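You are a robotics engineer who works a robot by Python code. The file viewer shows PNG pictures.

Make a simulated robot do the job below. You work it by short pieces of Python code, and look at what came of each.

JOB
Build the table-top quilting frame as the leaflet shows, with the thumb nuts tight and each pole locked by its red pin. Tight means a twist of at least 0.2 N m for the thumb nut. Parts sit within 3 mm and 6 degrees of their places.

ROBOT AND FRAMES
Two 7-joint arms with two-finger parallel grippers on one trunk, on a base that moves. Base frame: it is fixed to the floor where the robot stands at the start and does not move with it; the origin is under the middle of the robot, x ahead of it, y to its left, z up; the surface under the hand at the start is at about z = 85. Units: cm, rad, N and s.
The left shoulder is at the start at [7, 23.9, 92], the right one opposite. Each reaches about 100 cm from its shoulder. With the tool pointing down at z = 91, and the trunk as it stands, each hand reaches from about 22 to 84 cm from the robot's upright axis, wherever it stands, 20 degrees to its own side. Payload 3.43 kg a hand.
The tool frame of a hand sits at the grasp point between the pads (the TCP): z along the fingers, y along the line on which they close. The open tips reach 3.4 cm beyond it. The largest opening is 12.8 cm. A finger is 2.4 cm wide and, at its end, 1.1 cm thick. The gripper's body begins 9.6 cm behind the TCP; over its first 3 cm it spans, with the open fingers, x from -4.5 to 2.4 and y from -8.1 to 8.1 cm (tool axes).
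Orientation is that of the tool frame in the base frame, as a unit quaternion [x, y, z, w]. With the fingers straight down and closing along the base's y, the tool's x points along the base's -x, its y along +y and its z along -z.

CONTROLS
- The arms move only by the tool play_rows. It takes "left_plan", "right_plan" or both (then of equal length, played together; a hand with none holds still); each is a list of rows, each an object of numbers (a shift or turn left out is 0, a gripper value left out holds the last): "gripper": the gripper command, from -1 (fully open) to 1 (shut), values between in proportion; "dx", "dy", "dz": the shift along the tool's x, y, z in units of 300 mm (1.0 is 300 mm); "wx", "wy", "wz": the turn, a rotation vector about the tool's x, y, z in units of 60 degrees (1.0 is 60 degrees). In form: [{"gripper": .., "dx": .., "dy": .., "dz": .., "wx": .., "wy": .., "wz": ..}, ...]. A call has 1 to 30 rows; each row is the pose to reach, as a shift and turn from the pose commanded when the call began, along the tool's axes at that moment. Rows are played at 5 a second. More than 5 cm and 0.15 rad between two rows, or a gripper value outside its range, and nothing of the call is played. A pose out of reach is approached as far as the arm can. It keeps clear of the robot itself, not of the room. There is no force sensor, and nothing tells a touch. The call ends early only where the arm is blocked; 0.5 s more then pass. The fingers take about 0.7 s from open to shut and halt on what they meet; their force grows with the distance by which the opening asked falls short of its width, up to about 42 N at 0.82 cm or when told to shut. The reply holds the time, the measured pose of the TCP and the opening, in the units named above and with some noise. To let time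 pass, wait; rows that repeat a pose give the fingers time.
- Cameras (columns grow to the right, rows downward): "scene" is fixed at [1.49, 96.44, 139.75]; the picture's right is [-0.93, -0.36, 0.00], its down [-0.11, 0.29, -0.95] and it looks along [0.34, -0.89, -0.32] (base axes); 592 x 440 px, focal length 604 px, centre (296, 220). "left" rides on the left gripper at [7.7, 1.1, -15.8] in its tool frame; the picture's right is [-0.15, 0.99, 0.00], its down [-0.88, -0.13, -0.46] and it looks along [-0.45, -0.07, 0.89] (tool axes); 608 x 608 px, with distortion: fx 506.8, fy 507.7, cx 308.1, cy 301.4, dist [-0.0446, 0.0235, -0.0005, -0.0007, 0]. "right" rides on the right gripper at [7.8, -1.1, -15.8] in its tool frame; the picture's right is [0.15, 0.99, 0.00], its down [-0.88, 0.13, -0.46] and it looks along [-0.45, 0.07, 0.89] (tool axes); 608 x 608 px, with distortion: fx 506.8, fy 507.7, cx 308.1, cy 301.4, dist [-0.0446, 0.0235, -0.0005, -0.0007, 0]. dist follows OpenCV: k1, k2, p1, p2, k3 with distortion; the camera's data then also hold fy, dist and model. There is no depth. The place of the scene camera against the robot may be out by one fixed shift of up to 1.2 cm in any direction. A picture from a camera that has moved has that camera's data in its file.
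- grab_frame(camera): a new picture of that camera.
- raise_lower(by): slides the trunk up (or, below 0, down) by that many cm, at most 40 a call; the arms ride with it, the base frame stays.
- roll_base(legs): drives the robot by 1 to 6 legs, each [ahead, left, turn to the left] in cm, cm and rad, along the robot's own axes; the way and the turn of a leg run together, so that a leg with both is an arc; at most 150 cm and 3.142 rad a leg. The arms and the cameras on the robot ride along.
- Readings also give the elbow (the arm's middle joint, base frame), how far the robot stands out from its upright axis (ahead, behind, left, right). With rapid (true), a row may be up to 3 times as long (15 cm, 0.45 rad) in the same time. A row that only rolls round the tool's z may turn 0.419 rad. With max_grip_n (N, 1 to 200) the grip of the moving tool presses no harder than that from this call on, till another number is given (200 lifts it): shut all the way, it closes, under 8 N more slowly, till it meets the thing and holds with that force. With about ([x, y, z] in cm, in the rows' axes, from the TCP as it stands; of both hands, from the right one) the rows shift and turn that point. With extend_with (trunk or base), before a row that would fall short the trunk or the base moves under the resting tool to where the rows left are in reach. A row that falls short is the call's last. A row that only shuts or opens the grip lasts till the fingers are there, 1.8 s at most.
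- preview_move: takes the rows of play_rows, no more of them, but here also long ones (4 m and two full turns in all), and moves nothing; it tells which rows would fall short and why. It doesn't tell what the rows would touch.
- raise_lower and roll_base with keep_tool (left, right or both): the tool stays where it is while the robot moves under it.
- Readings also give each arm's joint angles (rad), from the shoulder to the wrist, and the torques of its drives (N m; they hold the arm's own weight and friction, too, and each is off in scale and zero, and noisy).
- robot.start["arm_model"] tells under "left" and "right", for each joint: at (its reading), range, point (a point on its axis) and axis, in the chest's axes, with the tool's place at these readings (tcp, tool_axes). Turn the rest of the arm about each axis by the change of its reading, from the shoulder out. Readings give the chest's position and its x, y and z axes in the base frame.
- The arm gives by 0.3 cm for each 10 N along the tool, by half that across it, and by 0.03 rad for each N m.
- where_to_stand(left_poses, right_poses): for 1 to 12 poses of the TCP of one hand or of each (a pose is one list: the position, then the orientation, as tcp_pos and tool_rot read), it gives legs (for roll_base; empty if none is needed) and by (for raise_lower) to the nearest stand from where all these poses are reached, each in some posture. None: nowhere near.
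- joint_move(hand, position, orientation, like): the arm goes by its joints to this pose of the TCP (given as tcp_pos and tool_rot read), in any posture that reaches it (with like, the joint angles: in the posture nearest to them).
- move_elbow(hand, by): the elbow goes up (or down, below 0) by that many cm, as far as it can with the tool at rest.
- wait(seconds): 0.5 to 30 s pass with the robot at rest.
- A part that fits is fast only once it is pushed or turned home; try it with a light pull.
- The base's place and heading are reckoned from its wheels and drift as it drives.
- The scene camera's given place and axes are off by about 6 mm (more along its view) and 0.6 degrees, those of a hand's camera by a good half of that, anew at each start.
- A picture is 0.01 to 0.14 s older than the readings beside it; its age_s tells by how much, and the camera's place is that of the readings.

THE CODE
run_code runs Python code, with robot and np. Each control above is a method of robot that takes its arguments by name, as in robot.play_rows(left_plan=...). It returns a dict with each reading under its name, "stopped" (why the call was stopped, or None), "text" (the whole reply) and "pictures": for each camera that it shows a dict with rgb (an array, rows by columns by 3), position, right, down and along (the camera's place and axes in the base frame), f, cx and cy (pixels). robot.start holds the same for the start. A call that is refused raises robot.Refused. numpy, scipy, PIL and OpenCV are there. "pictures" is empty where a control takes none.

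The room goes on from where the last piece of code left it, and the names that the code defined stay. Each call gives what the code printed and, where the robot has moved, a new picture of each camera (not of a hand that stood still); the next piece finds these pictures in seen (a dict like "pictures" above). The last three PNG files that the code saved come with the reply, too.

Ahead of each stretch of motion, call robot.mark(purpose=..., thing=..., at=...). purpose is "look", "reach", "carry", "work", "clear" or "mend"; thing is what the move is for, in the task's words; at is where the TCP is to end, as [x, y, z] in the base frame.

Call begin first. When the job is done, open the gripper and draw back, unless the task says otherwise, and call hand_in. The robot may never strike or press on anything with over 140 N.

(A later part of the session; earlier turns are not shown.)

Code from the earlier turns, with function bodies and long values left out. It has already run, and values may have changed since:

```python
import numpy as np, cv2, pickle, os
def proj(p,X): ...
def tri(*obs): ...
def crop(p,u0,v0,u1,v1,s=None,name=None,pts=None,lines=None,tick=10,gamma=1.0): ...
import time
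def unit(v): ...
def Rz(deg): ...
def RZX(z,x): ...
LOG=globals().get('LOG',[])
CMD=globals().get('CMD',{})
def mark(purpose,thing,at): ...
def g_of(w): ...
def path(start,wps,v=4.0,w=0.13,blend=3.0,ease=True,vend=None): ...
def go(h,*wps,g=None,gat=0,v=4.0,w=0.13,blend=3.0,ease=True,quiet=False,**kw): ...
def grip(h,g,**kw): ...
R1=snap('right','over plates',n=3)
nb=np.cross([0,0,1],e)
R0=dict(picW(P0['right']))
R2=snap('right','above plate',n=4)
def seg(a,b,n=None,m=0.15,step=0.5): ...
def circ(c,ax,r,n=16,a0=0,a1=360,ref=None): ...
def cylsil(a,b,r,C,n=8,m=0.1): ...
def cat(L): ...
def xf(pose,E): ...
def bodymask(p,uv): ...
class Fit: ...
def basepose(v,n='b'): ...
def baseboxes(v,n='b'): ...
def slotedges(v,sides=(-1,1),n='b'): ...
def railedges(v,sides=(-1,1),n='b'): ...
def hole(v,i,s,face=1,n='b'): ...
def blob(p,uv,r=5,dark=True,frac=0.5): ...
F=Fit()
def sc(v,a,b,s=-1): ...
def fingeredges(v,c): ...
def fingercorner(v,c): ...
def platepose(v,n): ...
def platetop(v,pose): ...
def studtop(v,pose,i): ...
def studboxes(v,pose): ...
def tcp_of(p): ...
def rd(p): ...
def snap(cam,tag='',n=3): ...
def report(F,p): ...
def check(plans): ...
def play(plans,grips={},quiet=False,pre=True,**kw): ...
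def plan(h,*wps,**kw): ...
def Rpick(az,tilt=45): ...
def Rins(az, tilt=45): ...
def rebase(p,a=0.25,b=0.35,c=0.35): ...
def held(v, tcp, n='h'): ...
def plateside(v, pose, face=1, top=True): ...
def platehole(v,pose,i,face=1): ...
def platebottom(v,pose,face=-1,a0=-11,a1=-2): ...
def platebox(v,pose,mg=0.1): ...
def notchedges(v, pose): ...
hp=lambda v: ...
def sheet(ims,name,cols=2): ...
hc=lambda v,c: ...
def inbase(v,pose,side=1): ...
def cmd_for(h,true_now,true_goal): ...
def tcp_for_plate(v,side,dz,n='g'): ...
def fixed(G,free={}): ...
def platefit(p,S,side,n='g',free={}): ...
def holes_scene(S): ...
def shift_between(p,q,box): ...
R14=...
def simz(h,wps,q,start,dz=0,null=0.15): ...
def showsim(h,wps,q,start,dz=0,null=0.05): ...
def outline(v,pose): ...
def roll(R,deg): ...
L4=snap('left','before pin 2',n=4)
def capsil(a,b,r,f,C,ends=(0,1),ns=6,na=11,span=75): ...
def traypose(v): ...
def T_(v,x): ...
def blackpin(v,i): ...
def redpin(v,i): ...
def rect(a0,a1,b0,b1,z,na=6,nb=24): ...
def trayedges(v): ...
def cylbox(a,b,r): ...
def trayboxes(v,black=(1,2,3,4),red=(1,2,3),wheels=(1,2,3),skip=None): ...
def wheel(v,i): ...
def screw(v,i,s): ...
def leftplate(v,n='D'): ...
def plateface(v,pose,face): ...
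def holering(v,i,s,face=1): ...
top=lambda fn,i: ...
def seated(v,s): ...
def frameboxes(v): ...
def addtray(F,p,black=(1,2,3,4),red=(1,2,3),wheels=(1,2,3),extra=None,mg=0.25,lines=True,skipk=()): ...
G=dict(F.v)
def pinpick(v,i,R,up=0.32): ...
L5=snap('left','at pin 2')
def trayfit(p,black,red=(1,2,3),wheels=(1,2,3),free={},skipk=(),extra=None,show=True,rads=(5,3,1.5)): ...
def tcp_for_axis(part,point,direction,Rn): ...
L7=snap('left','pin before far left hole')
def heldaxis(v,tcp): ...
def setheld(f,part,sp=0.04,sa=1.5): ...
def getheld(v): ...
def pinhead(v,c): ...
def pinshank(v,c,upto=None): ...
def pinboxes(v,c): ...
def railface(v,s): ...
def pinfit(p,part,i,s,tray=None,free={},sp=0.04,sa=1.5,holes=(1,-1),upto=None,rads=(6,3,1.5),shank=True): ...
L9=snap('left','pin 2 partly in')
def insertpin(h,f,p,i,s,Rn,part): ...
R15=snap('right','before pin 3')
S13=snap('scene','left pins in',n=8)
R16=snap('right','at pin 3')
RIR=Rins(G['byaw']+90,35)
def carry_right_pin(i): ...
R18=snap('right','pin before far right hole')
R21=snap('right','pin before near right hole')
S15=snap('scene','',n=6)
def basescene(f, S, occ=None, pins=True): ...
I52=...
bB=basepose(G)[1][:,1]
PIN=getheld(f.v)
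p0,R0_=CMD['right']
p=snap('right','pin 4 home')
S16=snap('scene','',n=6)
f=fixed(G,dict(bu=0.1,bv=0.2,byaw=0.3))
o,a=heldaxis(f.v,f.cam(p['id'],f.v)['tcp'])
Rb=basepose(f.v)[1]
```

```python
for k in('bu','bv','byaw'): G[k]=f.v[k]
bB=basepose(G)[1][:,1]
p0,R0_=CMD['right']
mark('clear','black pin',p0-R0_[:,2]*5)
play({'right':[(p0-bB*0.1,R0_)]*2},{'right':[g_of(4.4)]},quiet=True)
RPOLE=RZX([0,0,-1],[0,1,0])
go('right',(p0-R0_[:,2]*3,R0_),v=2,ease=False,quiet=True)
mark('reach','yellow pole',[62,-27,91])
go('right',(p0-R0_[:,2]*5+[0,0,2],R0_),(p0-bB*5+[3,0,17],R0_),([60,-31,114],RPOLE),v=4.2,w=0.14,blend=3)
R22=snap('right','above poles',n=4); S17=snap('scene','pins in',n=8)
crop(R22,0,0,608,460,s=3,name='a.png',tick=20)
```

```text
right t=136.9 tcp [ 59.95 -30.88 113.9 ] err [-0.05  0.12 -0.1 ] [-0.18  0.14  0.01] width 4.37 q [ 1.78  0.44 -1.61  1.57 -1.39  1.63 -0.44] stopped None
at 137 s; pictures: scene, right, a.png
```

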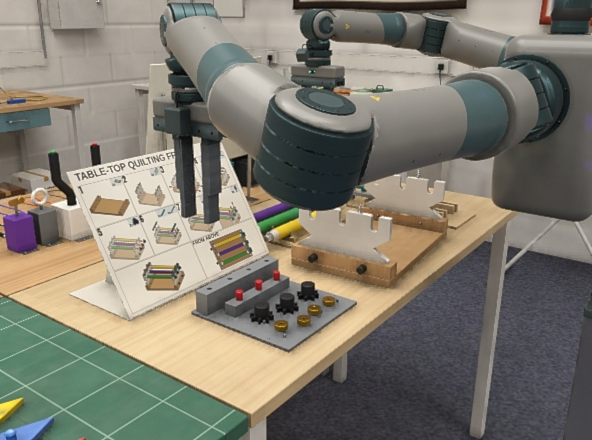

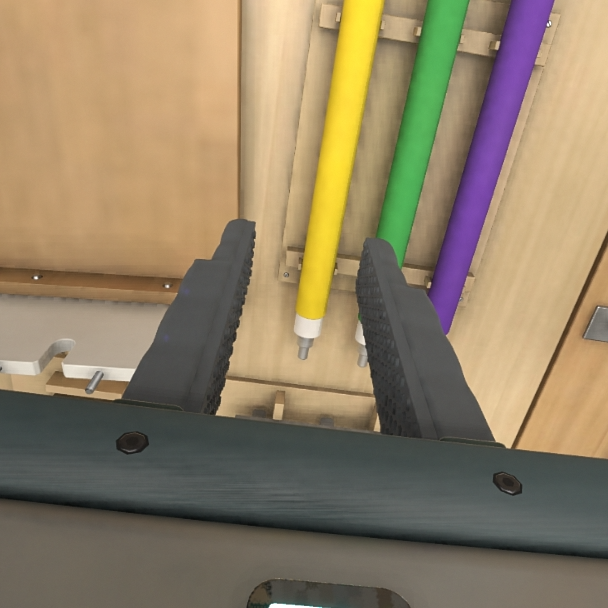

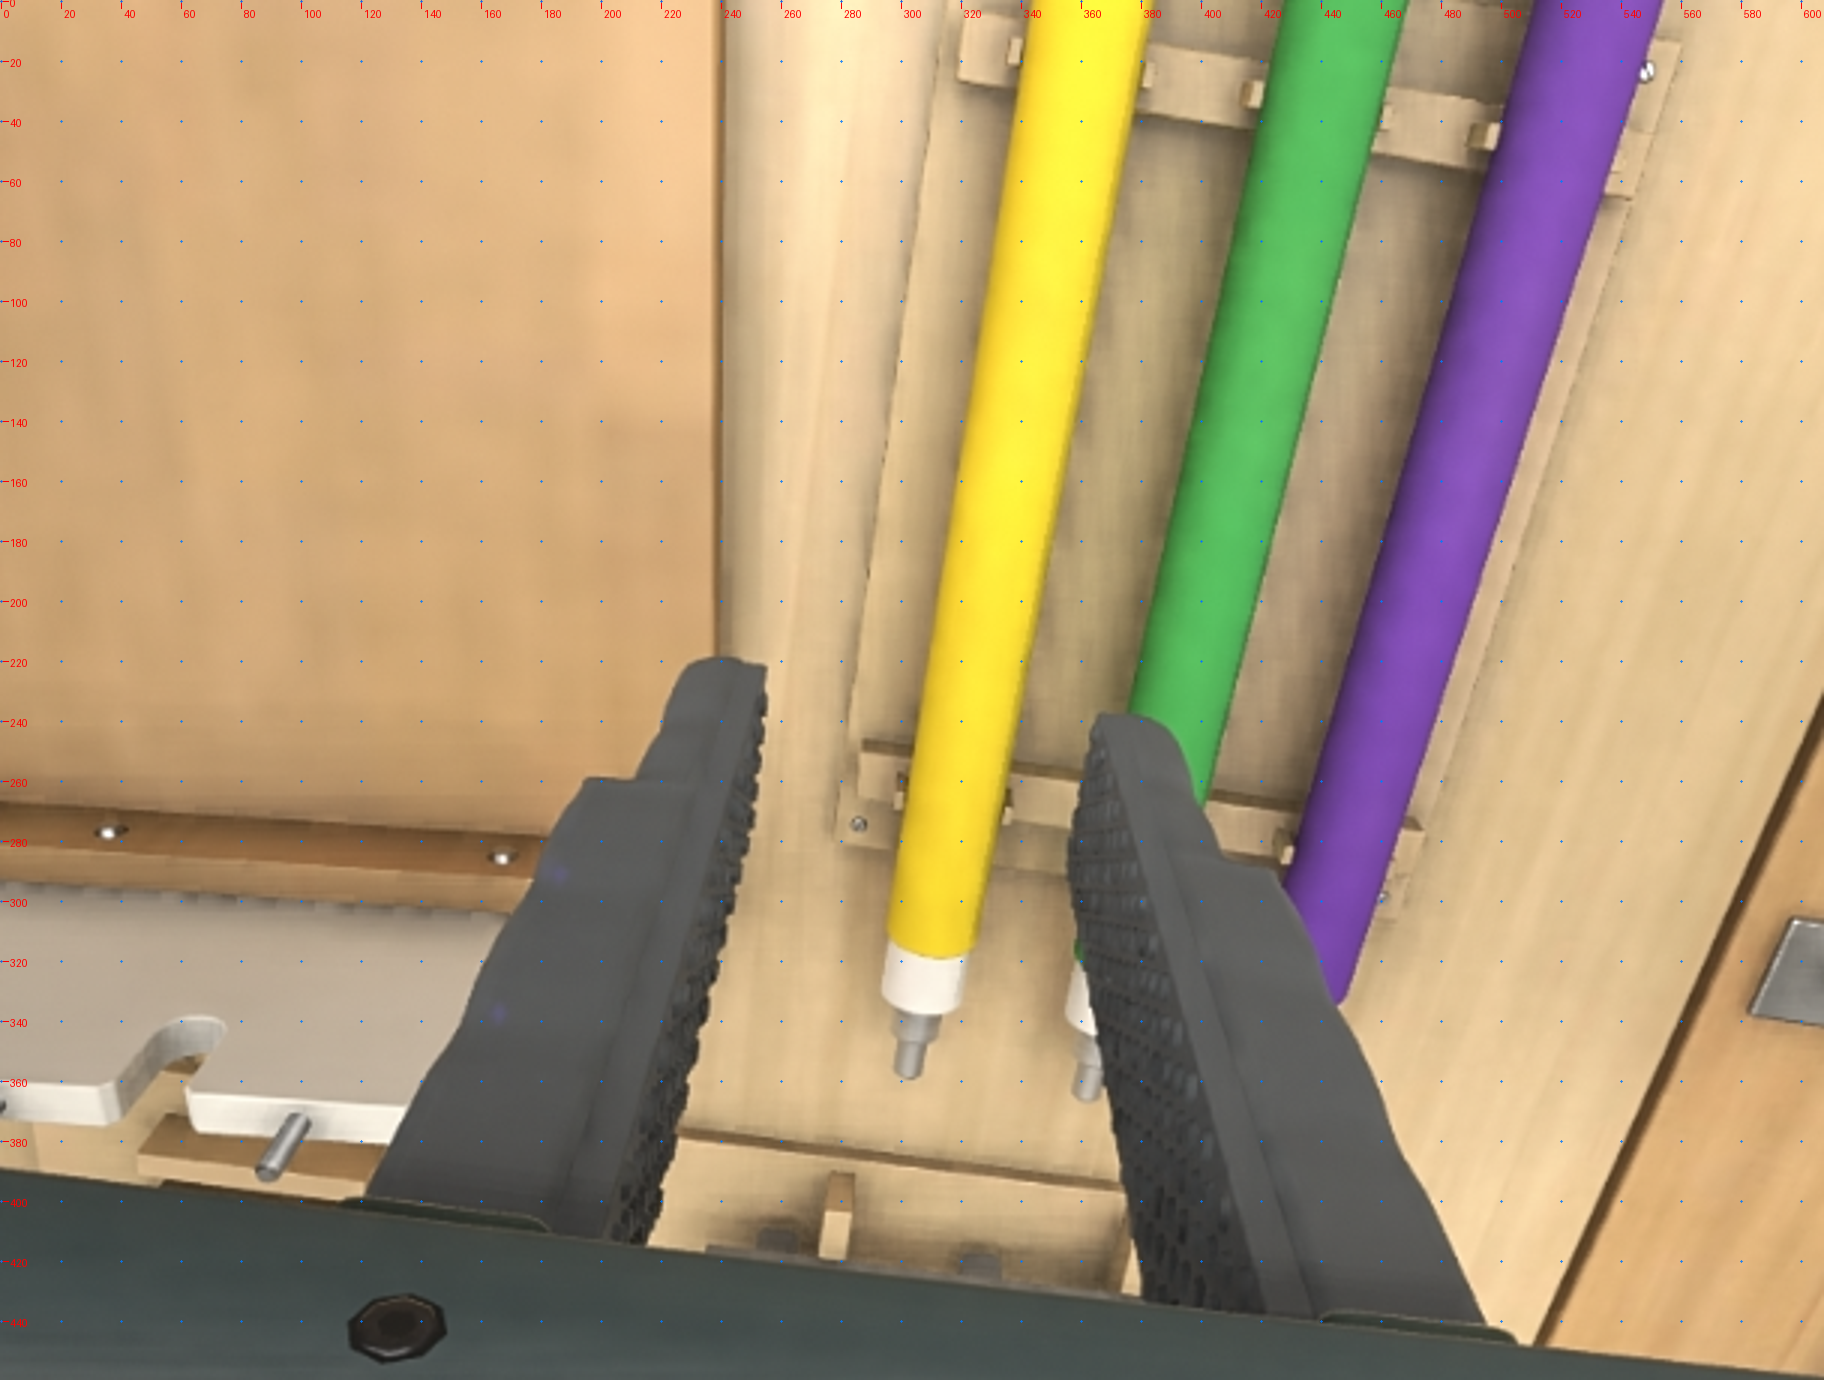

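```python
lib12 = r'''
def polerest(v,k):     # centre between the collars, axis toward the stub
    return np.array([v[k+'u'],v[k+'v'],v[k+'z']]),Rz(v[k+'yaw'])@np.array([0,-np.cos(np.radians(v[k+'til'])),np.sin(np.radians(v[k+'til']))])
def ringarc(c,ax,r,C,n=9,span=55):
    d=C-c; d=unit(d-ax*(d@ax)); return circ(c,ax,r,n,-span,span,ref=d)
def poleedges(v,pole,C,ends=(-1,1),fine=True):
    o,a=pole; E=[cylsil(o-a*v['oS'],o+a*v['oS'],v['ors'],C,30,0.4)]
    for s in ends:
        c=o+a*s*v['oS']; facing=((C-c)@a)*s>0
        E.append(ringarc(c,a,v['orc'] if facing else v['ors'],C))
        E.append(cylsil(c,o+a*s*v['oC'],v['orc'],C,4,0.4)); E.append(ringarc(o+a*s*v['oC'],a,v['orc'],C))
        if fine:
            E.append(ringarc(o+a*s*v['oJ'],a,v['orj'],C,5,40))
            if s>0: E.append(ringarc(o+a*v['oT'],a,v['ort'],C,5,40))
    return cat(E)
def polefine(v,pole,C):
    o,a=pole; return cat([cylsil(o+a*(v['oC']+0.8),o+a*v['oJ'],v['orj'],C,4,0.15),cylsil(o+a*(v['oJ']+0.5),o+a*v['oT'],v['ort'],C,5,0.2)])
def polebox(v,pole,mg=0.1):
    o,a=pole; r=v['ors']+mg; return ((o,RZX(a,[0,0,1])),[-r,-r,-v['oC']],[r,r,v['oC']])
'''
open('lib12.py','w').write(lib12); exec(lib12)
print('yellow stub end',tri((R1,(384,367.7)),(R2,(372.5,402)),(R22,(302.7,356)),(R18,(590,235))))
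print('green stub end',tri((R1,(372,410)),(R22,(362,363.5))))
print('screw',tri((R1,(447,343.5)),(R2,(448,372.5)),(R14,(312.5,345)),(R22,(285.5,274)),(R18,(506.5,143.5))))
print('screw2',tri((R14,(556,393)),(L4,(404,252)),(L7,(60.5,42)),(L9,(55.5,109.5))))
sheet([crop(R0,35,130,150,250,s=7),crop(R0,320,220,435,400,s=6),crop(R14,520,370,608,460,s=8),crop(L5,430,280,500,380,s=8)],'a.png')
```

```text
yellow stub end (array([ 62.222, -50.755,  88.162]), array([0.1, 1.3, 0.7, 2.3]))
green stub end (array([ 68.328, -50.828,  88.125]), array([0.5, 0.5]))
screw (array([ 59.497, -43.409,  85.644]), array([0.7, 0.9, 0.6, 0.7, 2.6]))
screw2 (array([ 59.542, -19.133,  85.619]), array([1.8, 1.4, 0.4, 0.1]))
at 137 s; pictures: a.png
```

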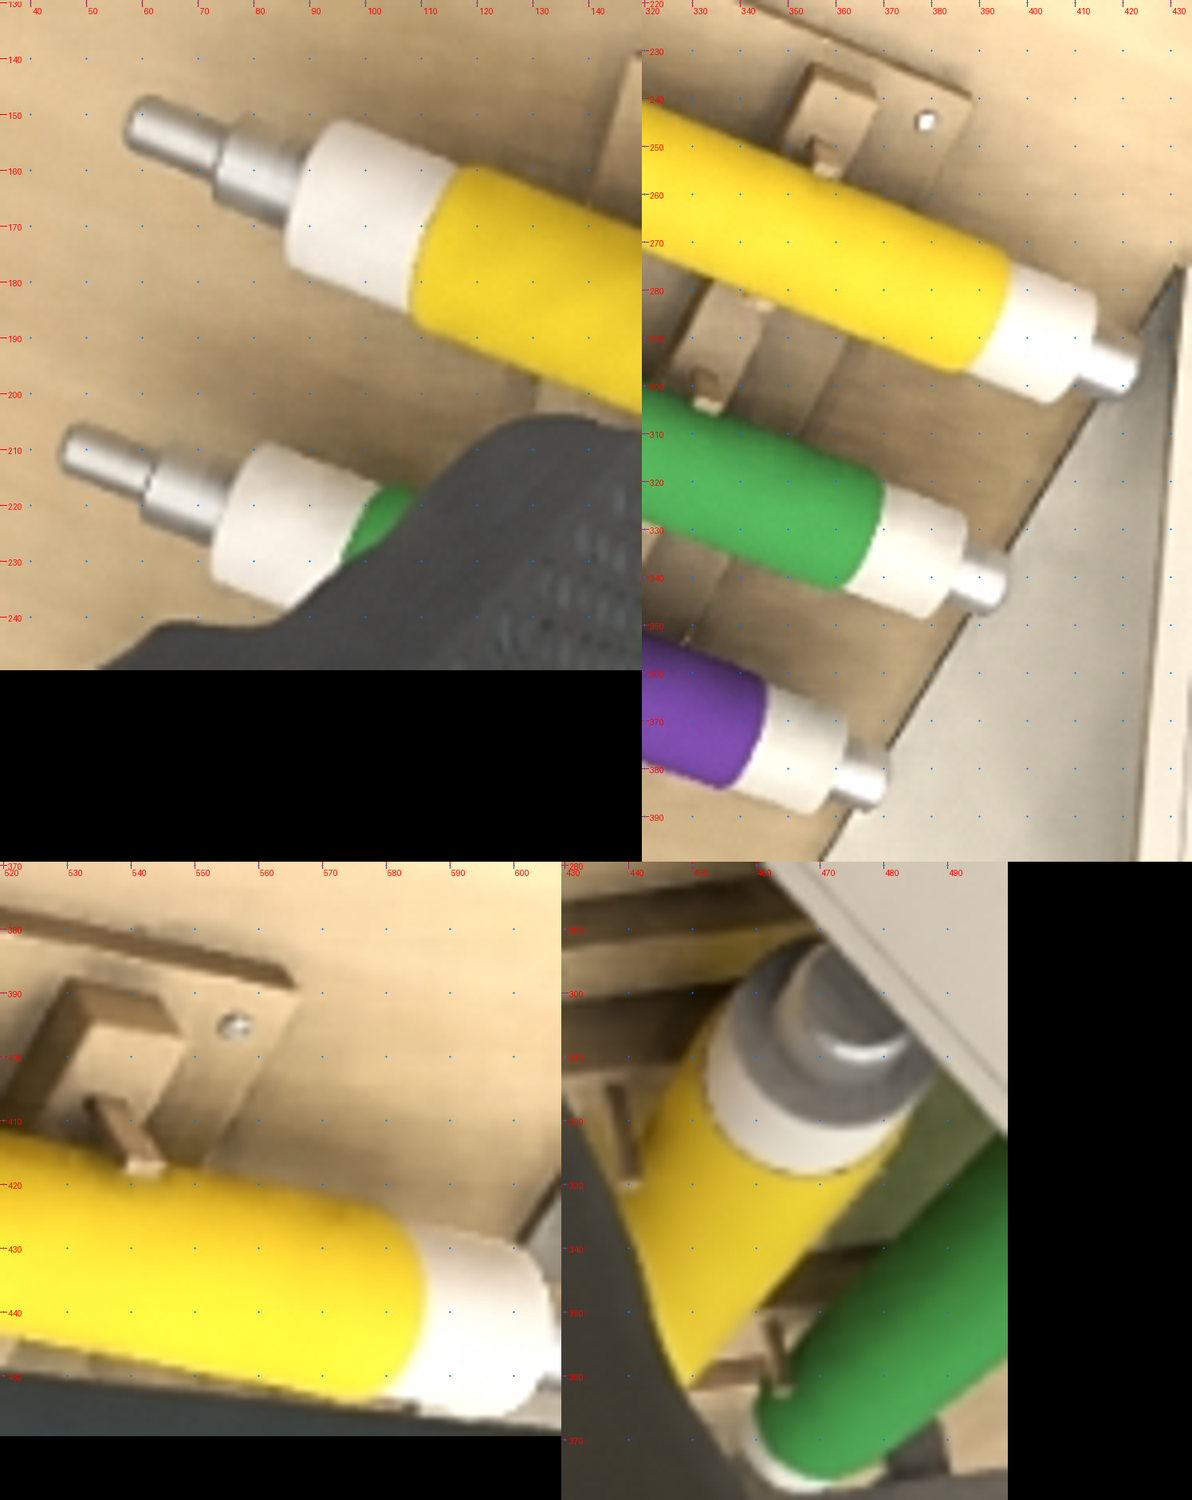

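```python
t0=time.time()
R0['st']=dict(robot.start); rebase(R0); LOG0=R0
F.pic(R0,st=0.7,sr=0.008)
for p in(R15,R16,R18,R22): F.pic(p,st=0.1,sr=0.002)
F.par(oS=(14.5,.4),oC=(16.5,.4),oJ=(18,.4),oT=(19.6,.4),ors=(1.7,.1),orc=(1.5,.1),orj=(.8,.1),ort=(.5,.05),nu=(G['bu'],.1),nv=(G['bv'],.1),nyaw=(G['byaw'],.2),
      s0u=(59.5,.3),s0v=(-43.4,.3),s1u=(59.5,.3),s1v=(-19.1,.3),s0z=(85.65,.2))
for k,u in(('Y',62.25),('G',68.3),('P',74.35)): F.par(**{k+'u':(u,.3),k+'v':(-31.2,.3),k+'z':(88.15,.3),k+'yaw':(-0.2,.3),k+'til':(0,.1)})
rs=lambda i:(lambda v,c:np.array([v[f's{i}u'],v[f's{i}v'],v['s0z']]))
for p,uv in[(R1,(447,343.5)),(R2,(448,372.5)),(R14,(312.5,345)),(R22,(285.5,274)),(R18,(506.5,143.5)),(R0,(153.5,151))]: F.point(p,rs(0),uv,0.8)
for p,uv in[(R14,(556,395)),(L4,(404,252)),(R0,(378.7,245))]: F.point(p,rs(1),uv,0.8)
def pend(k,s): return lambda v,c:polerest(v,k)[0]+polerest(v,k)[1]*(v['oT'] if s>0 else -v['oJ'])
for p,k,s,uv in[(R1,'Y',1,(384,367.7)),(R22,'Y',1,(302.7,356)),(R18,'Y',1,(590,235)),(R1,'G',1,(372,410)),(R0,'Y',1,(59.5,150.7)),(R0,'G',1,(47.5,209.5)),(R0,'Y',-1,(420.5,297.5)),(R0,'G',-1,(393,342.3)),(R0,'P',-1,(368,383))]:
    F.point(p,pend(k,s),uv,2.0)
F.point(R0,lambda v,c:hole(v,1,1,-1),(494,150.5),1.5); F.point(R0,lambda v,c:hole(v,-1,1,-1),(563,6.5),1.5)
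F.point(R22,lambda v,c:np.array([hole(v,i,-1,-1,'n')+basepose(v,'n')[1][:,1]*0.3 for i in(-1,1)]),[(36,276.5),(167,285)],2)
addtray(F,R15,black=(3,4)); addtray(F,R16,black=(3,4))
F.edges(R18,lambda v,c:railface(v,-1),lambda v,c:[(c['tcp'],[0,-.6,3],[4.5,.6,7.6])],sig=0.7,thr=3); F.edges(R18,lambda v,c:holering(v,-1,-1),sig=0.5,along=0.5)
F.point(R18,lambda v,c:hole(v,1,-1),(319.1,135.3),0.5)
F.solve(rads=(0,),show=[])
def nb(v): w=dict(v); w.update(bu=v['nu'],bv=v['nv'],byaw=v['nyaw']); return w
def others(k): return lambda v,c:[polebox(v,polerest(v,j)) for j in'YGP' if j!=k]
for p,ks in[(R0,'YGP'),(R1,'YG'),(R2,'Y'),(R22,'YGP'),(R18,'Y')]:
    for k in ks: F.edges(p,lambda v,c,k=k:poleedges(v,polerest(v,k),c['position']),others(k),sig=0.6,along=0.7)
F.edges(R14,lambda v,c:poleedges(v,polerest(v,'Y'),c['position']),lambda v,c:frameboxes(v),sig=0.6,along=0.7)
F.edges(R18,lambda v,c:polefine(v,polerest(v,'Y'),c['position']),sig=0.8)
F.edges(R0,lambda v,c:slotedges(v)); F.edges(R0,lambda v,c:railedges(v),lambda v,c:baseboxes(v),sig=0.7)
F.edges(R22,lambda v,c:railedges(nb(v)),lambda v,c:frameboxes(nb(v)),sig=0.7)
F.edges(R22,lambda v,c:platetop(v,seated(nb(v),-1)),lambda v,c:studboxes(v,seated(nb(v),-1)),sig=0.7)
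F.pic(S17); F.edges(S17,lambda v,c:railedges(nb(v)),lambda v,c:frameboxes(nb(v)),sig=0.7)
F.edges(R22,fingeredges,mg=None,sig=1.2)
F.solve(rads=(4,2.5,1.5)); print(time.time()-t0)
sheet([F.draw(R22,(0,0,608,400),2),F.draw(R0,(30,120,440,400),2)],'a.png')
```

```text
Traceback (most recent call last):
  File "code64", line 20, in <module>
    F.solve(rads=(0,),show=[])
    ~~~~~~~^^^^^^^^^^^^^^^^^^^
KeyError: 'idx'
at 137 s; pictures: none, as the robot has not moved
```

```python
for it in F.items:
    if 'idx' not in it: it.update(idx=np.zeros(0,int),vis=np.zeros(0,int))
def nb(v): w=dict(v); w.update(bu=v['nu'],bv=v['nv'],byaw=v['nyaw']); return w
def others(k): return lambda v,c:[polebox(v,polerest(v,j)) for j in'YGP' if j!=k]
for p,ks in[(R0,'YGP'),(R1,'YG'),(R2,'Y'),(R22,'YGP'),(R18,'Y')]:
    for k in ks: F.edges(p,lambda v,c,k=k:poleedges(v,polerest(v,k),c['position']),others(k),sig=0.6,along=0.7)
F.edges(R14,lambda v,c:poleedges(v,polerest(v,'Y'),c['position']),lambda v,c:frameboxes(v),sig=0.6,along=0.7)
F.edges(R18,lambda v,c:polefine(v,polerest(v,'Y'),c['position']),sig=0.8)
F.edges(R0,lambda v,c:slotedges(v)); F.edges(R0,lambda v,c:railedges(v),lambda v,c:baseboxes(v),sig=0.7)
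F.edges(R22,lambda v,c:railedges(nb(v)),lambda v,c:frameboxes(nb(v)),sig=0.7)
F.edges(R22,lambda v,c:platetop(v,seated(nb(v),-1)),lambda v,c:studboxes(v,seated(nb(v),-1)),sig=0.7)
F.pic(S17); F.edges(S17,lambda v,c:railedges(nb(v)),lambda v,c:frameboxes(nb(v)),sig=0.7)
F.edges(R22,fingeredges,mg=None,sig=1.2)
t0=time.time()
F.solve(rads=(4,2.5,1.5)); print(time.time()-t0)
sheet([F.draw(R22,(0,0,608,400),2),F.draw(R0,(30,120,440,400),2)],'a.png')
```

```text
edges: 1:50/50 0.07 1:66/69 0.12 4:51/51 0.05 4:65/67 0.15 0:163/172 0.15 1:44/44 0.12 1:67/67 0.10 1:61/61 0.09 4:44/44 0.12 4:60/60 0.12 4:50/50 0.09 5:44/44 0.33 5:24/24 0.06 5:22/23 0.10 5:22/22 0.30 5:11/11 0.17 10:79/79 0.13 6:20/20 0.31 7:19/20 0.29 9:19/20 0.44 6:26/26 0.06 6:25/26 0.13 7:34/35 0.27 9:27/27 0.04 9:25/28 0.17 2:169/169 0.14 2:34/34 0.10 2:34/34 0.08 2:34/34 0.06 2:34/34 0.08 2:34/34 0.08 2:34/34 0.10 2:34/34 0.11 2:44/44 0.07 26:119/121 0.18 26:34/34 0.12 26:34/34 0.08 26:34/34 0.10 26:24/24 0.13 26:34/34 0.09 26:34/34 0.14 26:34/34 0.13 26:44/44 0.07 11:53/53 0.28 11:15/15 0.16 11:16/16 0.14 11:34/34 0.14 15:34/34 0.34 15:0/0 0.00 15:0/0 0.00 15:34/34 0.15 0:149/149 0.14 0:34/34 0.30 0:34/34 0.25 0:34/34 0.32 0:34/34 0.30 0:34/34 0.18 0:34/34 0.22 0:34/34 0.25 26:15/15 0.07 26:15/15 0.07 26:14/15 0.15 26:52/53 0.18 26:16/16 0.08 26:7/7 0.14 26:7/8 0.39 24:57/59 0.15 24:55/58 0.29 41:84/84 0.14 41:34/34 0.17 41:16/16 0.13 41:10/10 0.14 41:34/34 0.10 41:34/34 0.09 43:64/65 0.19 43:34/34 0.20 43:12/12 0.08 43:0/0 0.00 43:34/34 0.14 43:34/34 0.12 45:50/50 0.13 45:16/16 0.16 900:122/124 0.18 900:93/95 0.18 900:79/80 0.16 1:50/50 0.16 1:59/59 0.13 4:52/52 0.12 57:88/89 0.34 57:39/39 0.21 57:46/46 0.16 45:48/49 0.16 24:54/55 0.20 45:11/14 0.07 900:62/62 0.09 900:75/82 0.45 57:21/21 0.23 57:11/11 0.11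 58:114/117 0.13 57:44/44 0.41
points px: [0.2, 0.1, 0.2, 0.1, 0.1, 0.2, 0.1, 0.1, 0.8, 1.3, 0.6, 0.7, 0.4, 0.3, 0.2, 0.5, 0.3, 0.4, 0.2, 0.6, 0.2, 0.1, 1.0, 0.2, 0.3, 1.3, 0.2, 0.1, 0.2, 0.1, 0.4, 0.7, 1.0, 0.6, 2.0, 1.3, 1.3, 1.4, 0.8, 0.5, 0.5, 0.6, 0.2, 0.1, 0.2, 1.7, 1.1, 1.3, 0.4, 3.2, 1.6, 1.7, 0.2, 0.1, 0.3, 0.8, 0.3, 0.3, 0.4, 0.6, 0.3, 0.4, 0.7, 1.2, 0.8, 0.7, 0.1, 0.9, 1.0, 1.6, 0.3, 0.4, 0.1, 0.6, 0.3, 0.4, 0.5, 0.5, 0.4, 0.4, 0.3, 1.1, 0.7, 0.5, 0.7, 0.6, 0.5, 0.8, 0.5, 0.3, 1.2, 0.4, 3.3, 0.3]
right_w0=-0.007(0.001)  right_t0=0.014(0.019)  right_w1=-0.002(0.001)  right_t1=-0.007(0.032)  right_w2=0.000(0.001)  right_t2=-0.362(0.047)  scene_w0=-0.007(0.001)  scene_t0=-0.001(0.157)  scene_w1=0.000(0.001)  scene_t1=0.322(0.148)  scene_w2=-0.009(0.001)  scene_t2=-0.600(0.172)  zt=85.433(0.185)  bu=41.726(0.026)  bv=-30.442(0.026)  byaw=4.833(0.040)  La=24.323(0.024)  Bc=17.276(0.018)  Wr=3.663(0.008)  Ws=1.281(0.005)  Ls=22.150(0.027)  H=4.571(0.183)  hb=1.496(0.184)  ha=5.990(0.010)  hz=3.210(0.183)  fx=1.157(0.011)  fz=3.360(0.052)  fy=0.037(0.006)  Lp=22.022(0.037)  Tp=1.150(0.004)  Dn=7.500(0.200)  Ds=3.753(0.013)  Hs=2.192(0.041)  Au=40.204(0.034)  Av=-60.162(0.028)  Az=98.586(0.067)  Ayaw=-0.234(0.053)  Aroll=-0.003(0.210)  Apitch=0.011(0.080)  Bu=40.155(0.043)  Bv=-68.175(0.034)  Bz=98.597(0.073)  Byaw=-0.193(0.059)  Broll=0.029(0.263)  Bpitch=-0.046(0.090)  gx=0.019(0.034)  gy=0.000(0.012)  gz=-4.636(0.069)  gyaw=-0.078(0.094)  groll=-0.044(0.171)  gpitch=-0.175(0.104)  Hp=12.748(0.060)  Hh=11.209(0.050)  Tb=1.200(0.020)  left_w0=0.002(0.002)  left_t0=0.159(0.035)  left_w1=0.000(0.002)  left_t1=-0.181(0.041)  left_w2=-0.001(0.001)  left_t2=0.153(0.048)  tu=50.910(0.036)  tv=9.761(0.038)  tyaw=-0.166(0.048)  kd=5.784(0.009)  kz=90.104(0.051)  kh=1.822(0.009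)  kr=0.885(0.003)  kw=1.487(0.004)  kl=11.014(0.024)  ra=-4.989(0.008)  rd=5.787(0.009)  rz=88.103(0.052)  rh=1.829(0.008)  rr=0.689(0.002)  rw=1.295(0.003)  rl=8.471(0.016)  ta0=-20.924(0.034)  ta1=2.517(0.012)  tl=11.467(0.017)  tz=85.673(0.054)  wh=3.066(0.100)  wr=1.440(0.019)  sa0=-2.990(0.040)  sa1=-15.998(0.043)  sb=10.733(0.032)  hr=0.460(0.006)  w1u=38.922(0.082)  w1v=2.816(0.168)  w2u=38.930(0.082)  w2v=9.768(0.132)  w3u=40.474(0.074)  w3v=15.529(0.102)  Up=9.955(0.039)  Ca=0.017(0.033)  Da=0.072(0.030)  Cb=0.027(0.014)  Db=-0.001(0.030)  Cr=0.093(0.343)  Dr=-0.043(0.399)  oS=14.463(0.018)  oC=16.577(0.020)  oJ=17.976(0.022)  oT=19.569(0.024)  ors=1.433(0.004)  orc=1.301(0.007)  orj=0.766(0.017)  ort=0.505(0.009)  nu=41.713(0.031)  nv=-29.802(0.040)  nyaw=4.561(0.088)  s0u=59.572(0.050)  s0v=-43.437(0.045)  s1u=59.660(0.061)  s1v=-19.095(0.072)  s0z=85.685(0.066)  Yu=62.304(0.033)  Yv=-31.284(0.031)  Yz=88.285(0.054)  Yyaw=-0.226(0.059)  Ytil=-0.046(0.071)  Gu=68.312(0.039)  Gv=-31.306(0.035)  Gz=88.300(0.060)  Gyaw=-0.261(0.078)  Gtil=-0.014(0.082)  Pu=74.281(0.059)  Pv=-31.361(0.049)  Pz=88.365(0.102)  Pyaw=-0.263(0.090)  Ptil=0.001(0.096)
   pic 1 [ 0.02  0.03 -0.02] [-0.01  0.03  0.03];   pic 4 [0.06 0.03 0.03] [0.02 0.04 0.03];   pic 5 [-0.01  0.04 -0.07] [-0.08  0.02  0.04];   pic 6 [ 0.   -0.01 -0.04] [0.02 0.   0.  ];   pic 7 [-0.04  0.    0.01] [ 0.03  0.04 -0.01];   pic 9 [-0.02  0.01 -0.01] [-0.04 -0.04 -0.04];   pic 2 [ 0.03  0.01 -0.  ] [-0.05  0.08  0.06];   pic 26 [-0.    0.   -0.04] [-0.06 -0.   -0.  ];   pic 11 [-0.05  0.03  0.07] [-0.01  0.03 -0.03];   pic 15 [-0.07 -0.04  0.25] [ 0.07 -0.03  0.04];   pic 24 [-0.   -0.    0.04] [-0.01 -0.01  0.01];   pic 900 [ 0.03 -0.25 -0.11] [-0.02 -0.12  0.02];   pic 41 [ 0.01 -0.04 -0.09] [ 0.05  0.04 -0.03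];   pic 43 [-0.05 -0.03 -0.03] [ 0.02  0.04 -0.01];   pic 45 [ 0.05 -0.1  -0.01] [-0.1   0.02 -0.09];   pic 57 [ 0.03 -0.04  0.02] [-0.02  0.02 -0.05];
106.34398317337036
at 137 s; pictures: a.png
```

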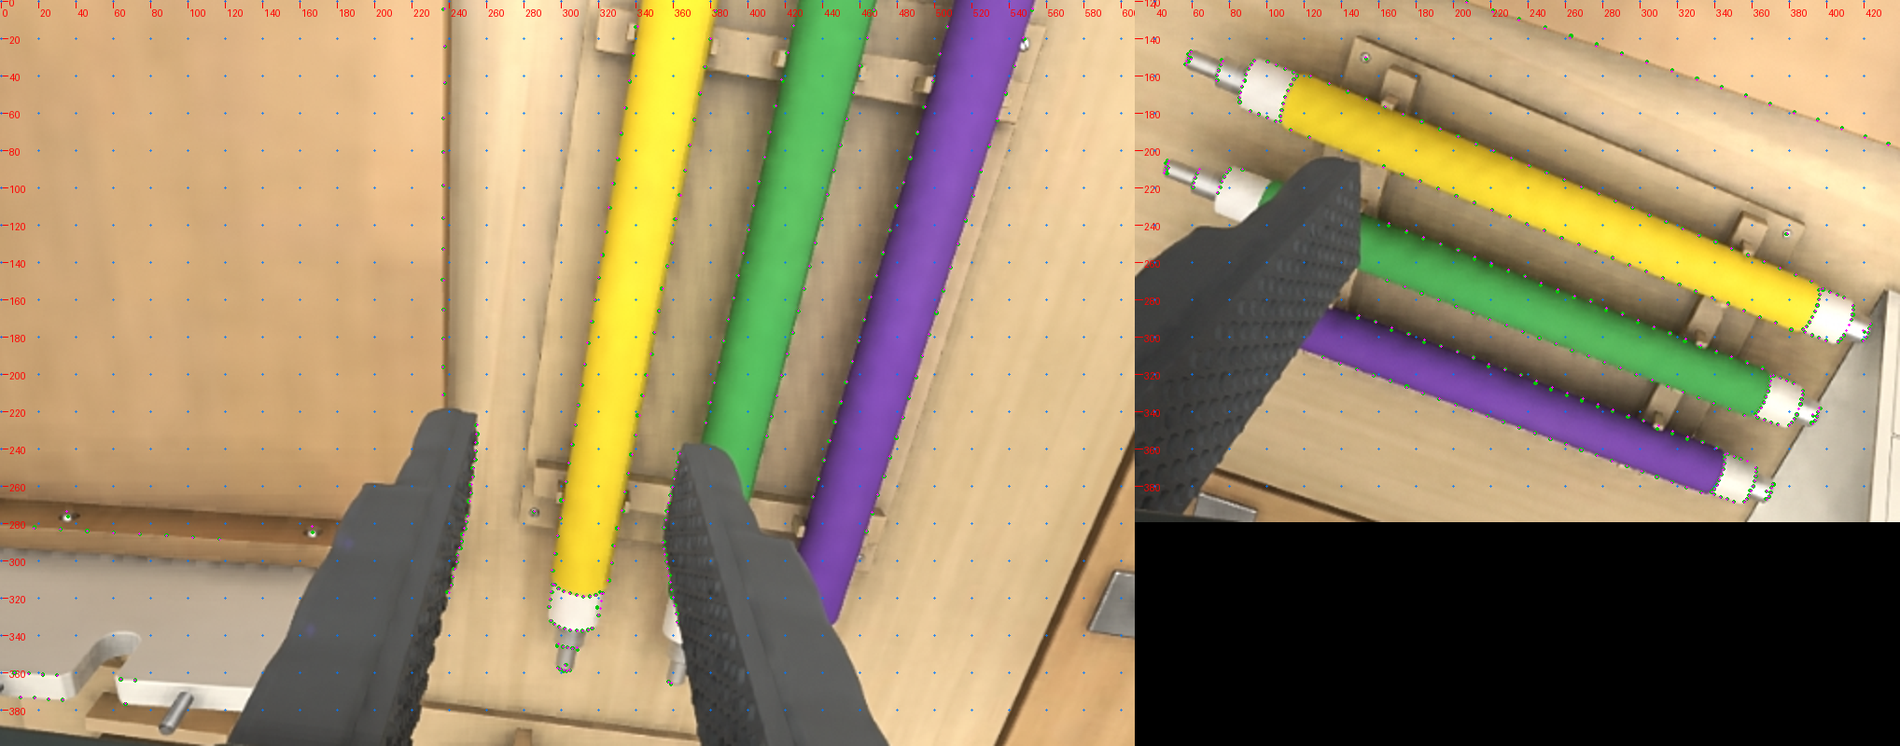

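```python
for c in('left','right','scene'): F.keepcal(c)
G0=dict(F.v); G=nb(F.v); G.update(ql=4.1,qr=0.393); bB=basepose(G)[1][:,1]
c22=F.cam(R22['id'],F.v); c14=F.cam(R14['id'],F.v); c00=F.cam(900,F.v)
print('crossbar near end',tri((c22,(319,27)),(c14,(534,402)),(c00,(354.5,237.5))),tri((c22,(321.5,4)),(c14,(548.5,406)),(c00,(367.5,242.5))))
def polepick(v,k,off=1.6,R=RPOLE):
    o,a=polerest(v,k); Rn=Rz(v[k+'yaw'])@R
    return o-a*off-Rn@[0,0,2.2],Rn
goal=cmd_for('right',c22['tcp'],polepick(G,'Y')); print(goal[0])
go('right',(goal[0]+[0,0,9],goal[1]),goal,v=3.2,blend=2)
R23=snap('right','at yellow pole')
```

```text
crossbar near end (array([ 59.462, -22.244,  87.702]), array([1.1, 1.4, 1.2])) (array([ 59.427, -20.808,  87.847]), array([2.1, 2. , 1.7]))
[ 62.331 -29.721  90.472]
right t=140.0 tcp [ 62.43 -29.89  90.47] err [ 0.09 -0.16 -0.  ] [-0.2   0.13  0.08] width 4.37 q [ 1.47  0.38 -1.77  1.44 -1.64  1.32 -0.49] stopped None
at 140 s; pictures: scene, right
```

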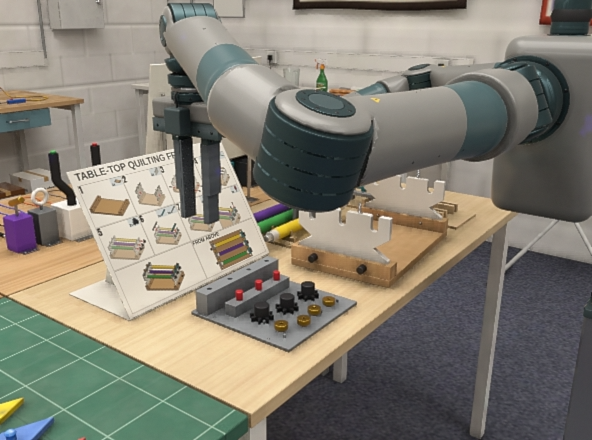

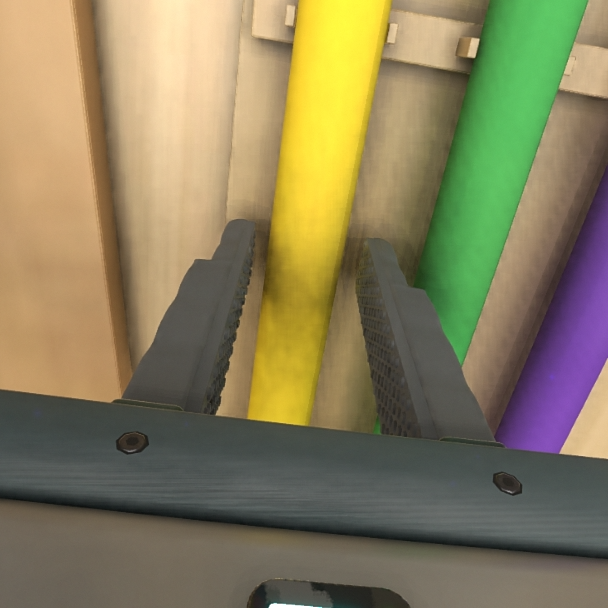

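```python
def frozen(p,c):
    q=dict(p); q.update(position=c['position'],right=c['right'],down=c['down'],along=c['along'],tcp=c['tcp']); return q
def crossbar(v,c):
    R=Rz(v['Yyaw']); o=np.array([62.3,v['xv'],86.86]); E=[]
    for s in(-1,1): E.append(seg(o+R@[-2.6,s*v['xw'],0],o+R@[14.6,s*v['xw'],0],60))
    return cat(E)
def rackocc(v,c,ks): 
    B=[polebox(v,polerest(v,j),0.45) for j in ks]; return B
def keeppic(f,p):
    # start this picture from the pose that the joint fit found for it
    f.pic(p); k=p['id']
    for i in range(3):
        for a in'tw': n=f'p{k}_{a}{i}'; f.v[n]=F.v[n]; f.prior[n]=(F.v[n],0)
G.update(xv=-21.5,xw=0.8)
f=fixed(G,dict(xv=0.3,xw=0.2)); keeppic(f,R22); f.edges(R22,crossbar,lambda v,c:rackocc(v,c,'YGP'),thr=3); f.solve(rads=(4,2,1.5)); G.update(xv=f.v['xv'],xw=f.v['xw'])
I0=f.draw(R22,(300,0,570,80),4)
def polefit(p,ks,heldk=None):
    f=fixed(G); f.pic(p,st=0.1,sr=0.002)
    f.edges(p,crossbar,lambda v,c:rackocc(v,c,ks+(heldk or '')),thr=3,sig=0.6)
    for k in ks: f.edges(p,lambda v,c,k=k:cylsil(polerest(v,k)[0]-polerest(v,k)[1]*14,polerest(v,k)[0]+polerest(v,k)[1]*14,v['ors'],c['position'],30),lambda v,c,k=k:[polebox(v,polerest(v,j)) for j in ks+(heldk or '') if j!=k],sig=0.8)
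    f.edges(p,lambda v,c:railedges(v),lambda v,c:frameboxes(v),sig=0.8)
    f.solve(rads=(5,3,1.5)); report(f,p); return f
f=polefit(R23,'YGP'); T,R=f.cam(R23['id'],f.v)['tcp']; o,a=polerest(G,'Y'); print('pole in tool',R.T@(o-T),R.T@a)
grip('right',1.0)
R24=snap('right','yellow gripped')
f=polefit(R24,'GP','Y'); T,R=f.cam(R24['id'],f.v)['tcp']; POLE=(R.T@(o-T),R.T@a); print('pole in tool',POLE)
sheet([I0,f.draw(R24,(60,0,608,420),2)],'a.png',1)
```

```text
edges: 57:29/29 0.12
xv=-21.330(0.007)  xw=0.765(0.007)
   pic 57 [ 0.03 -0.04  0.02] [-0.02  0.02 -0.05];
edges: 59:15/15 0.42 59:34/34 0.22 59:21/21 0.35 59:15/15 0.24 59:9/9 0.18

   pic 59 [ 0.12  0.01 -0.03] [ 0.01 -0.09 -0.01];
  pic 59 read - fit: [-0.05 -0.03  0.  ] [-0.07  0.07 -0.01]
  pic 59 cam - fit: [-0.19 -0.16  0.1 ] [0.02 0.19 0.07]
  pic 59 cmd - fit: [-0.14  0.14  0.  ] [ 0.13 -0.06 -0.09]
pole in tool [-1.427 -0.172  2.183] [-1.    -0.003  0.001]
right t=140.5 tcp [ 62.38 -29.88  90.46] err [ 0.05 -0.15 -0.01] [-0.2   0.13 -0.01] width 2.69 q [ 1.47  0.38 -1.77  1.44 -1.64  1.32 -0.49] stopped None
edges: 60:15/15 0.41 60:23/23 0.41 60:18/18 0.20 60:11/11 0.08

   pic 60 [ 0.08  0.02 -0.01] [ 0.   -0.03  0.02];
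  pic 60 read - fit: [-0.05 -0.01  0.  ] [-0.07 -0.06 -0.02]
  pic 60 cam - fit: [-0.08 -0.26  0.01] [ 0.04  0.27 -0.03]
  pic 60 cmd - fit: [-0.1   0.14  0.01] [ 0.13 -0.19 -0.01]
pole in tool (array([-1.419, -0.129,  2.174]), array([-1.   , -0.002,  0.001]))
at 141 s; pictures: scene, right, a.png
```

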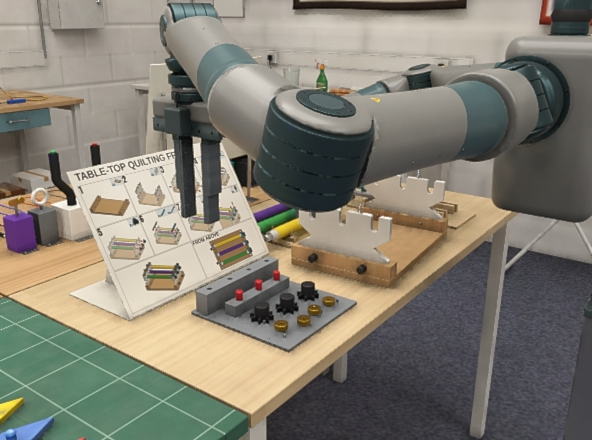

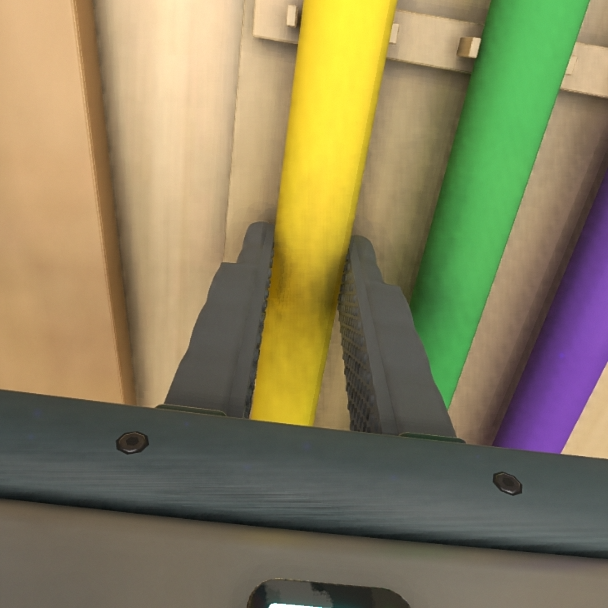

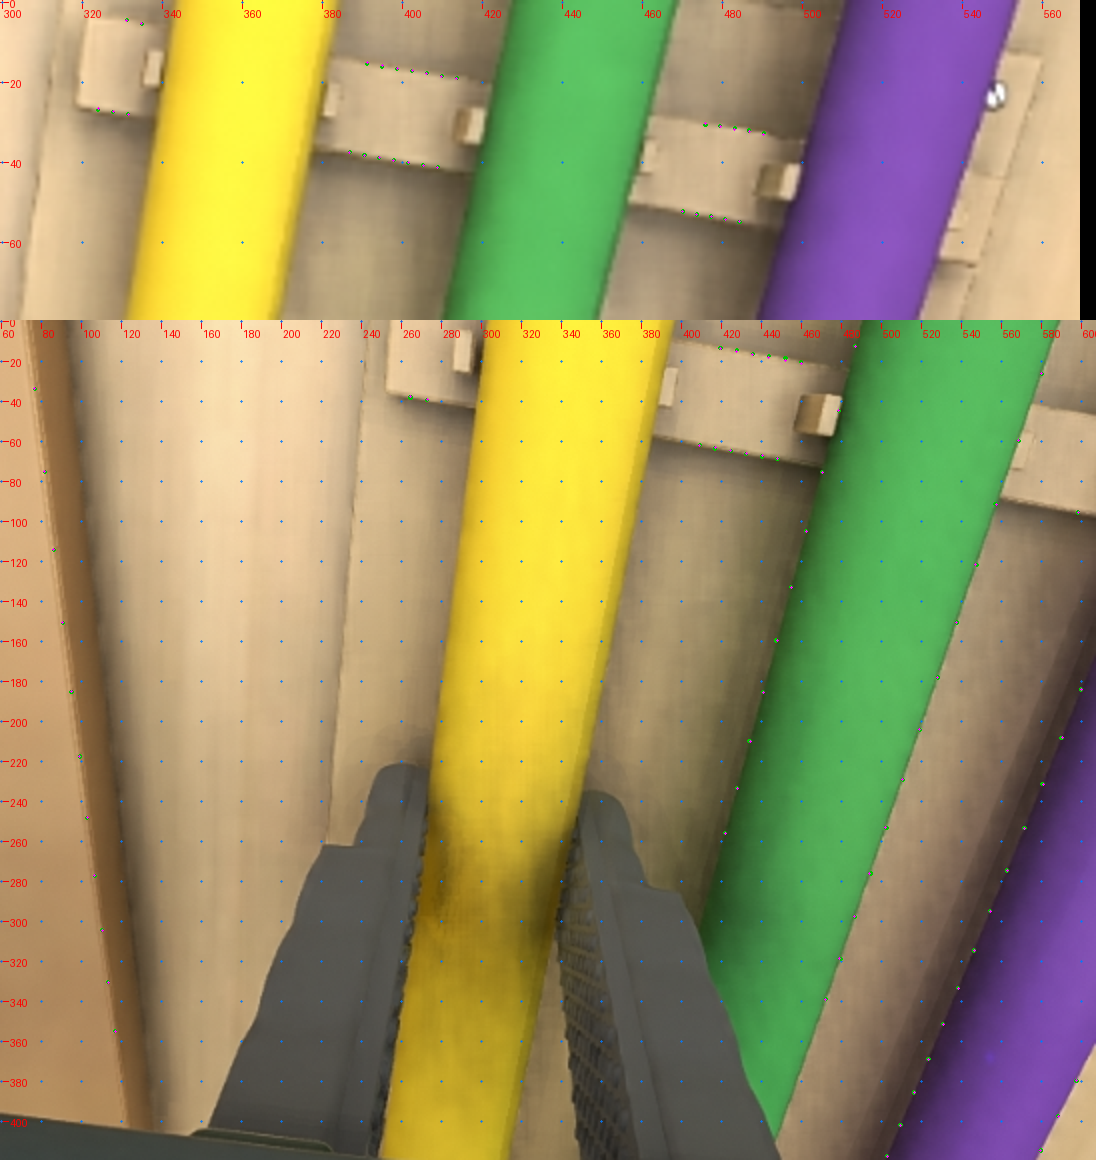

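```python
print('leaflet corner',tri((L4,(418,218)),(L5,(449,264)),(L7,(31,151)),(L9,(22,231))))
POLE=(np.array([POLE[0][0],0,POLE[0][2]]),unit([-1,0,POLE[1][2]]))
def notch(v,a,dz):    # middle of a pole that lies dz above the plates' top
    P,R=basepose(v); return P+R@[a*v['Dn']+0.03,0.01,v['H']+v['Up']+dz]
def carry_pole(a,zpass):
    T,R=tcp_for_axis(POLE,notch(G,a,1.9),-bB,Rz(G['byaw'])@RPOLE)
    p0,R0_=CMD['right']; mark('carry','pole',T-[0,0,4.2])
    A=plan('right',(p0+[0,-0.2,0.9],R0_),(p0+[0,-2,4],R0_),v=1.5,ease=False,blend=0.5)
    top=np.array([0,0,zpass+2.2]); xy=np.array([1,1,0])
    B=path(A[-1][:2],[(p0*xy+[0,-2.5,0]+top,R0_),(T*xy+[2,-1,0]+top,R),(T*xy+[0,0,0]+top-[0,0,0.7],R),(T,R)],v=3,blend=1.5)
    play({'right':A+B})
carry_pole(1,104.5)
R25=snap('right','yellow over notches')
```

```text
leaflet corner (array([ 60.554, -12.15 ,  85.297]), array([0.8, 2.1, 1.8, 2. ]))
right t=143.8 tcp [ 49.12 -27.66 104.02] err [ 0.01  0.12 -0.01] [-0.33  0.27 -0.22] width 2.69 q [ 1.66  0.47 -1.67  1.96 -1.52  1.48 -0.16] stopped None
at 144 s; pictures: scene, right
```

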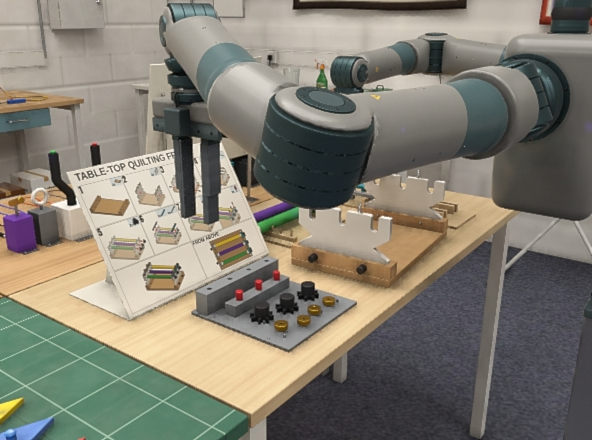

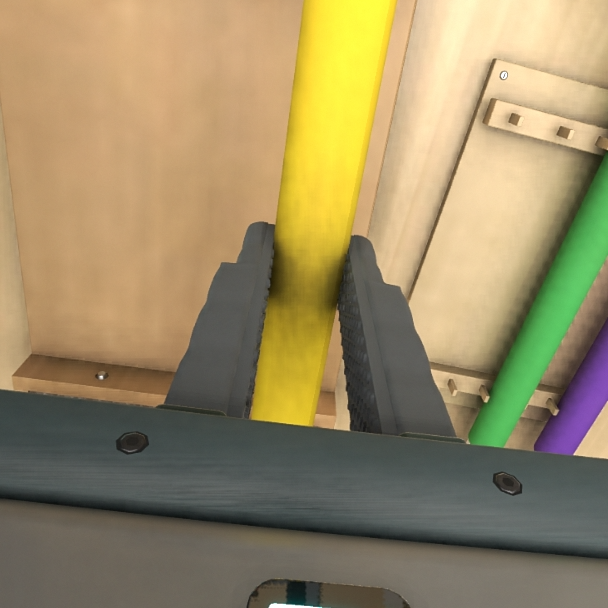

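```python
def heldpole(v,tcp):
    T,R=tcp; return T+R@[v['qx'],v['qy'],v['qz']],R@unit([-1,v['qs'],v['qt']])
def railinner(v,s):
    l=v['La']/2; b=s*(v['Bc']-v['Wr']/2)
    return xf(basepose(v),cat([seg([-l,b,v['hb']],[l,b,v['hb']],40),seg([-l,b,v['hb']],[-l,b,v['H']],8,.3),seg([l,b,v['hb']],[l,b,v['H']],8,.3)]))
def placefit(p,a,rackks,placed=(),screws=True):
    f=fixed(G); f.pic(p,st=0.1,sr=0.002)
    f.par(qx=(POLE[0][0],0),qy=(0,.03),qz=(POLE[0][2],.03),qs=(0,.003),qt=(POLE[1][2],.003))
    hb=lambda v,c:[polebox(v,heldpole(v,c['tcp']))]+[polebox(v,(notch(v,k,-2.35),-bB)) for k in placed]
    f.edges(p,lambda v,c:cylsil(heldpole(v,c['tcp'])[0]-heldpole(v,c['tcp'])[1]*12,heldpole(v,c['tcp'])[0]-heldpole(v,c['tcp'])[1]*3.2,v['ors'],c['position'],16),sig=1.0,mg=0.1)
    f.edges(p,lambda v,c:cat([railedges(v),railinner(v,-1)]),lambda v,c:frameboxes(v)+hb(v,c),sig=0.7,thr=3)
    f.edges(p,crossbar,lambda v,c:rackocc(v,c,rackks)+hb(v,c),thr=3,sig=0.8)
    for k in rackks: f.edges(p,lambda v,c,k=k:cylsil(polerest(v,k)[0]-polerest(v,k)[1]*14,polerest(v,k)[0]+polerest(v,k)[1]*14,v['ors'],c['position'],20),hb,sig=1.0)
    f.solve(rads=(4,2.5,1.5)); report(f,p)
    o,ax=heldpole(f.v,f.cam(p['id'],f.v)['tcp']); Rb=basepose(G)[1]
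    print('middle',Rb.T@(o-notch(G,a,0)),'left end',Rb.T@(o-ax*17.3-notch(G,a,0)),'right end',Rb.T@(o+ax*17.3-notch(G,a,0))); return f
f=placefit(R25,1,'GP')
print('screw',proj(f.cam(R25['id'],f.v),rs(1)(G,None)),blob(R25,(504,75),5,dark=False))
f.draw(R25,(0,0,608,440),3).save('a.png')
```

```text
edges: 61:26/26 0.43 61:63/63 0.31 61:48/48 0.09 61:23/23 0.31 61:12/12 0.50
qy=0.004(0.015)  qz=2.155(0.029)  qs=-0.001(0.002)  qt=0.002(0.003)
   pic 61 [ 0.1   0.06 -0.06] [ 0.11  0.13 -0.1 ];
  pic 61 read - fit: [-0.1   0.04  0.08] [-0.26 -0.13  0.06]
  pic 61 cam - fit: [-0.1  -0.18 -0.01] [ 0.02 -0.02  0.06]
  pic 61 cmd - fit: [-0.11 -0.08  0.09] [ 0.07 -0.4   0.29]
middle [0.094 0.066 1.827] left end [ 0.194 17.366  1.839] right end [ -0.007 -17.234   1.815]
screw [502.499  74.289] [503.678  74.806]
at 144 s; pictures: a.png
```

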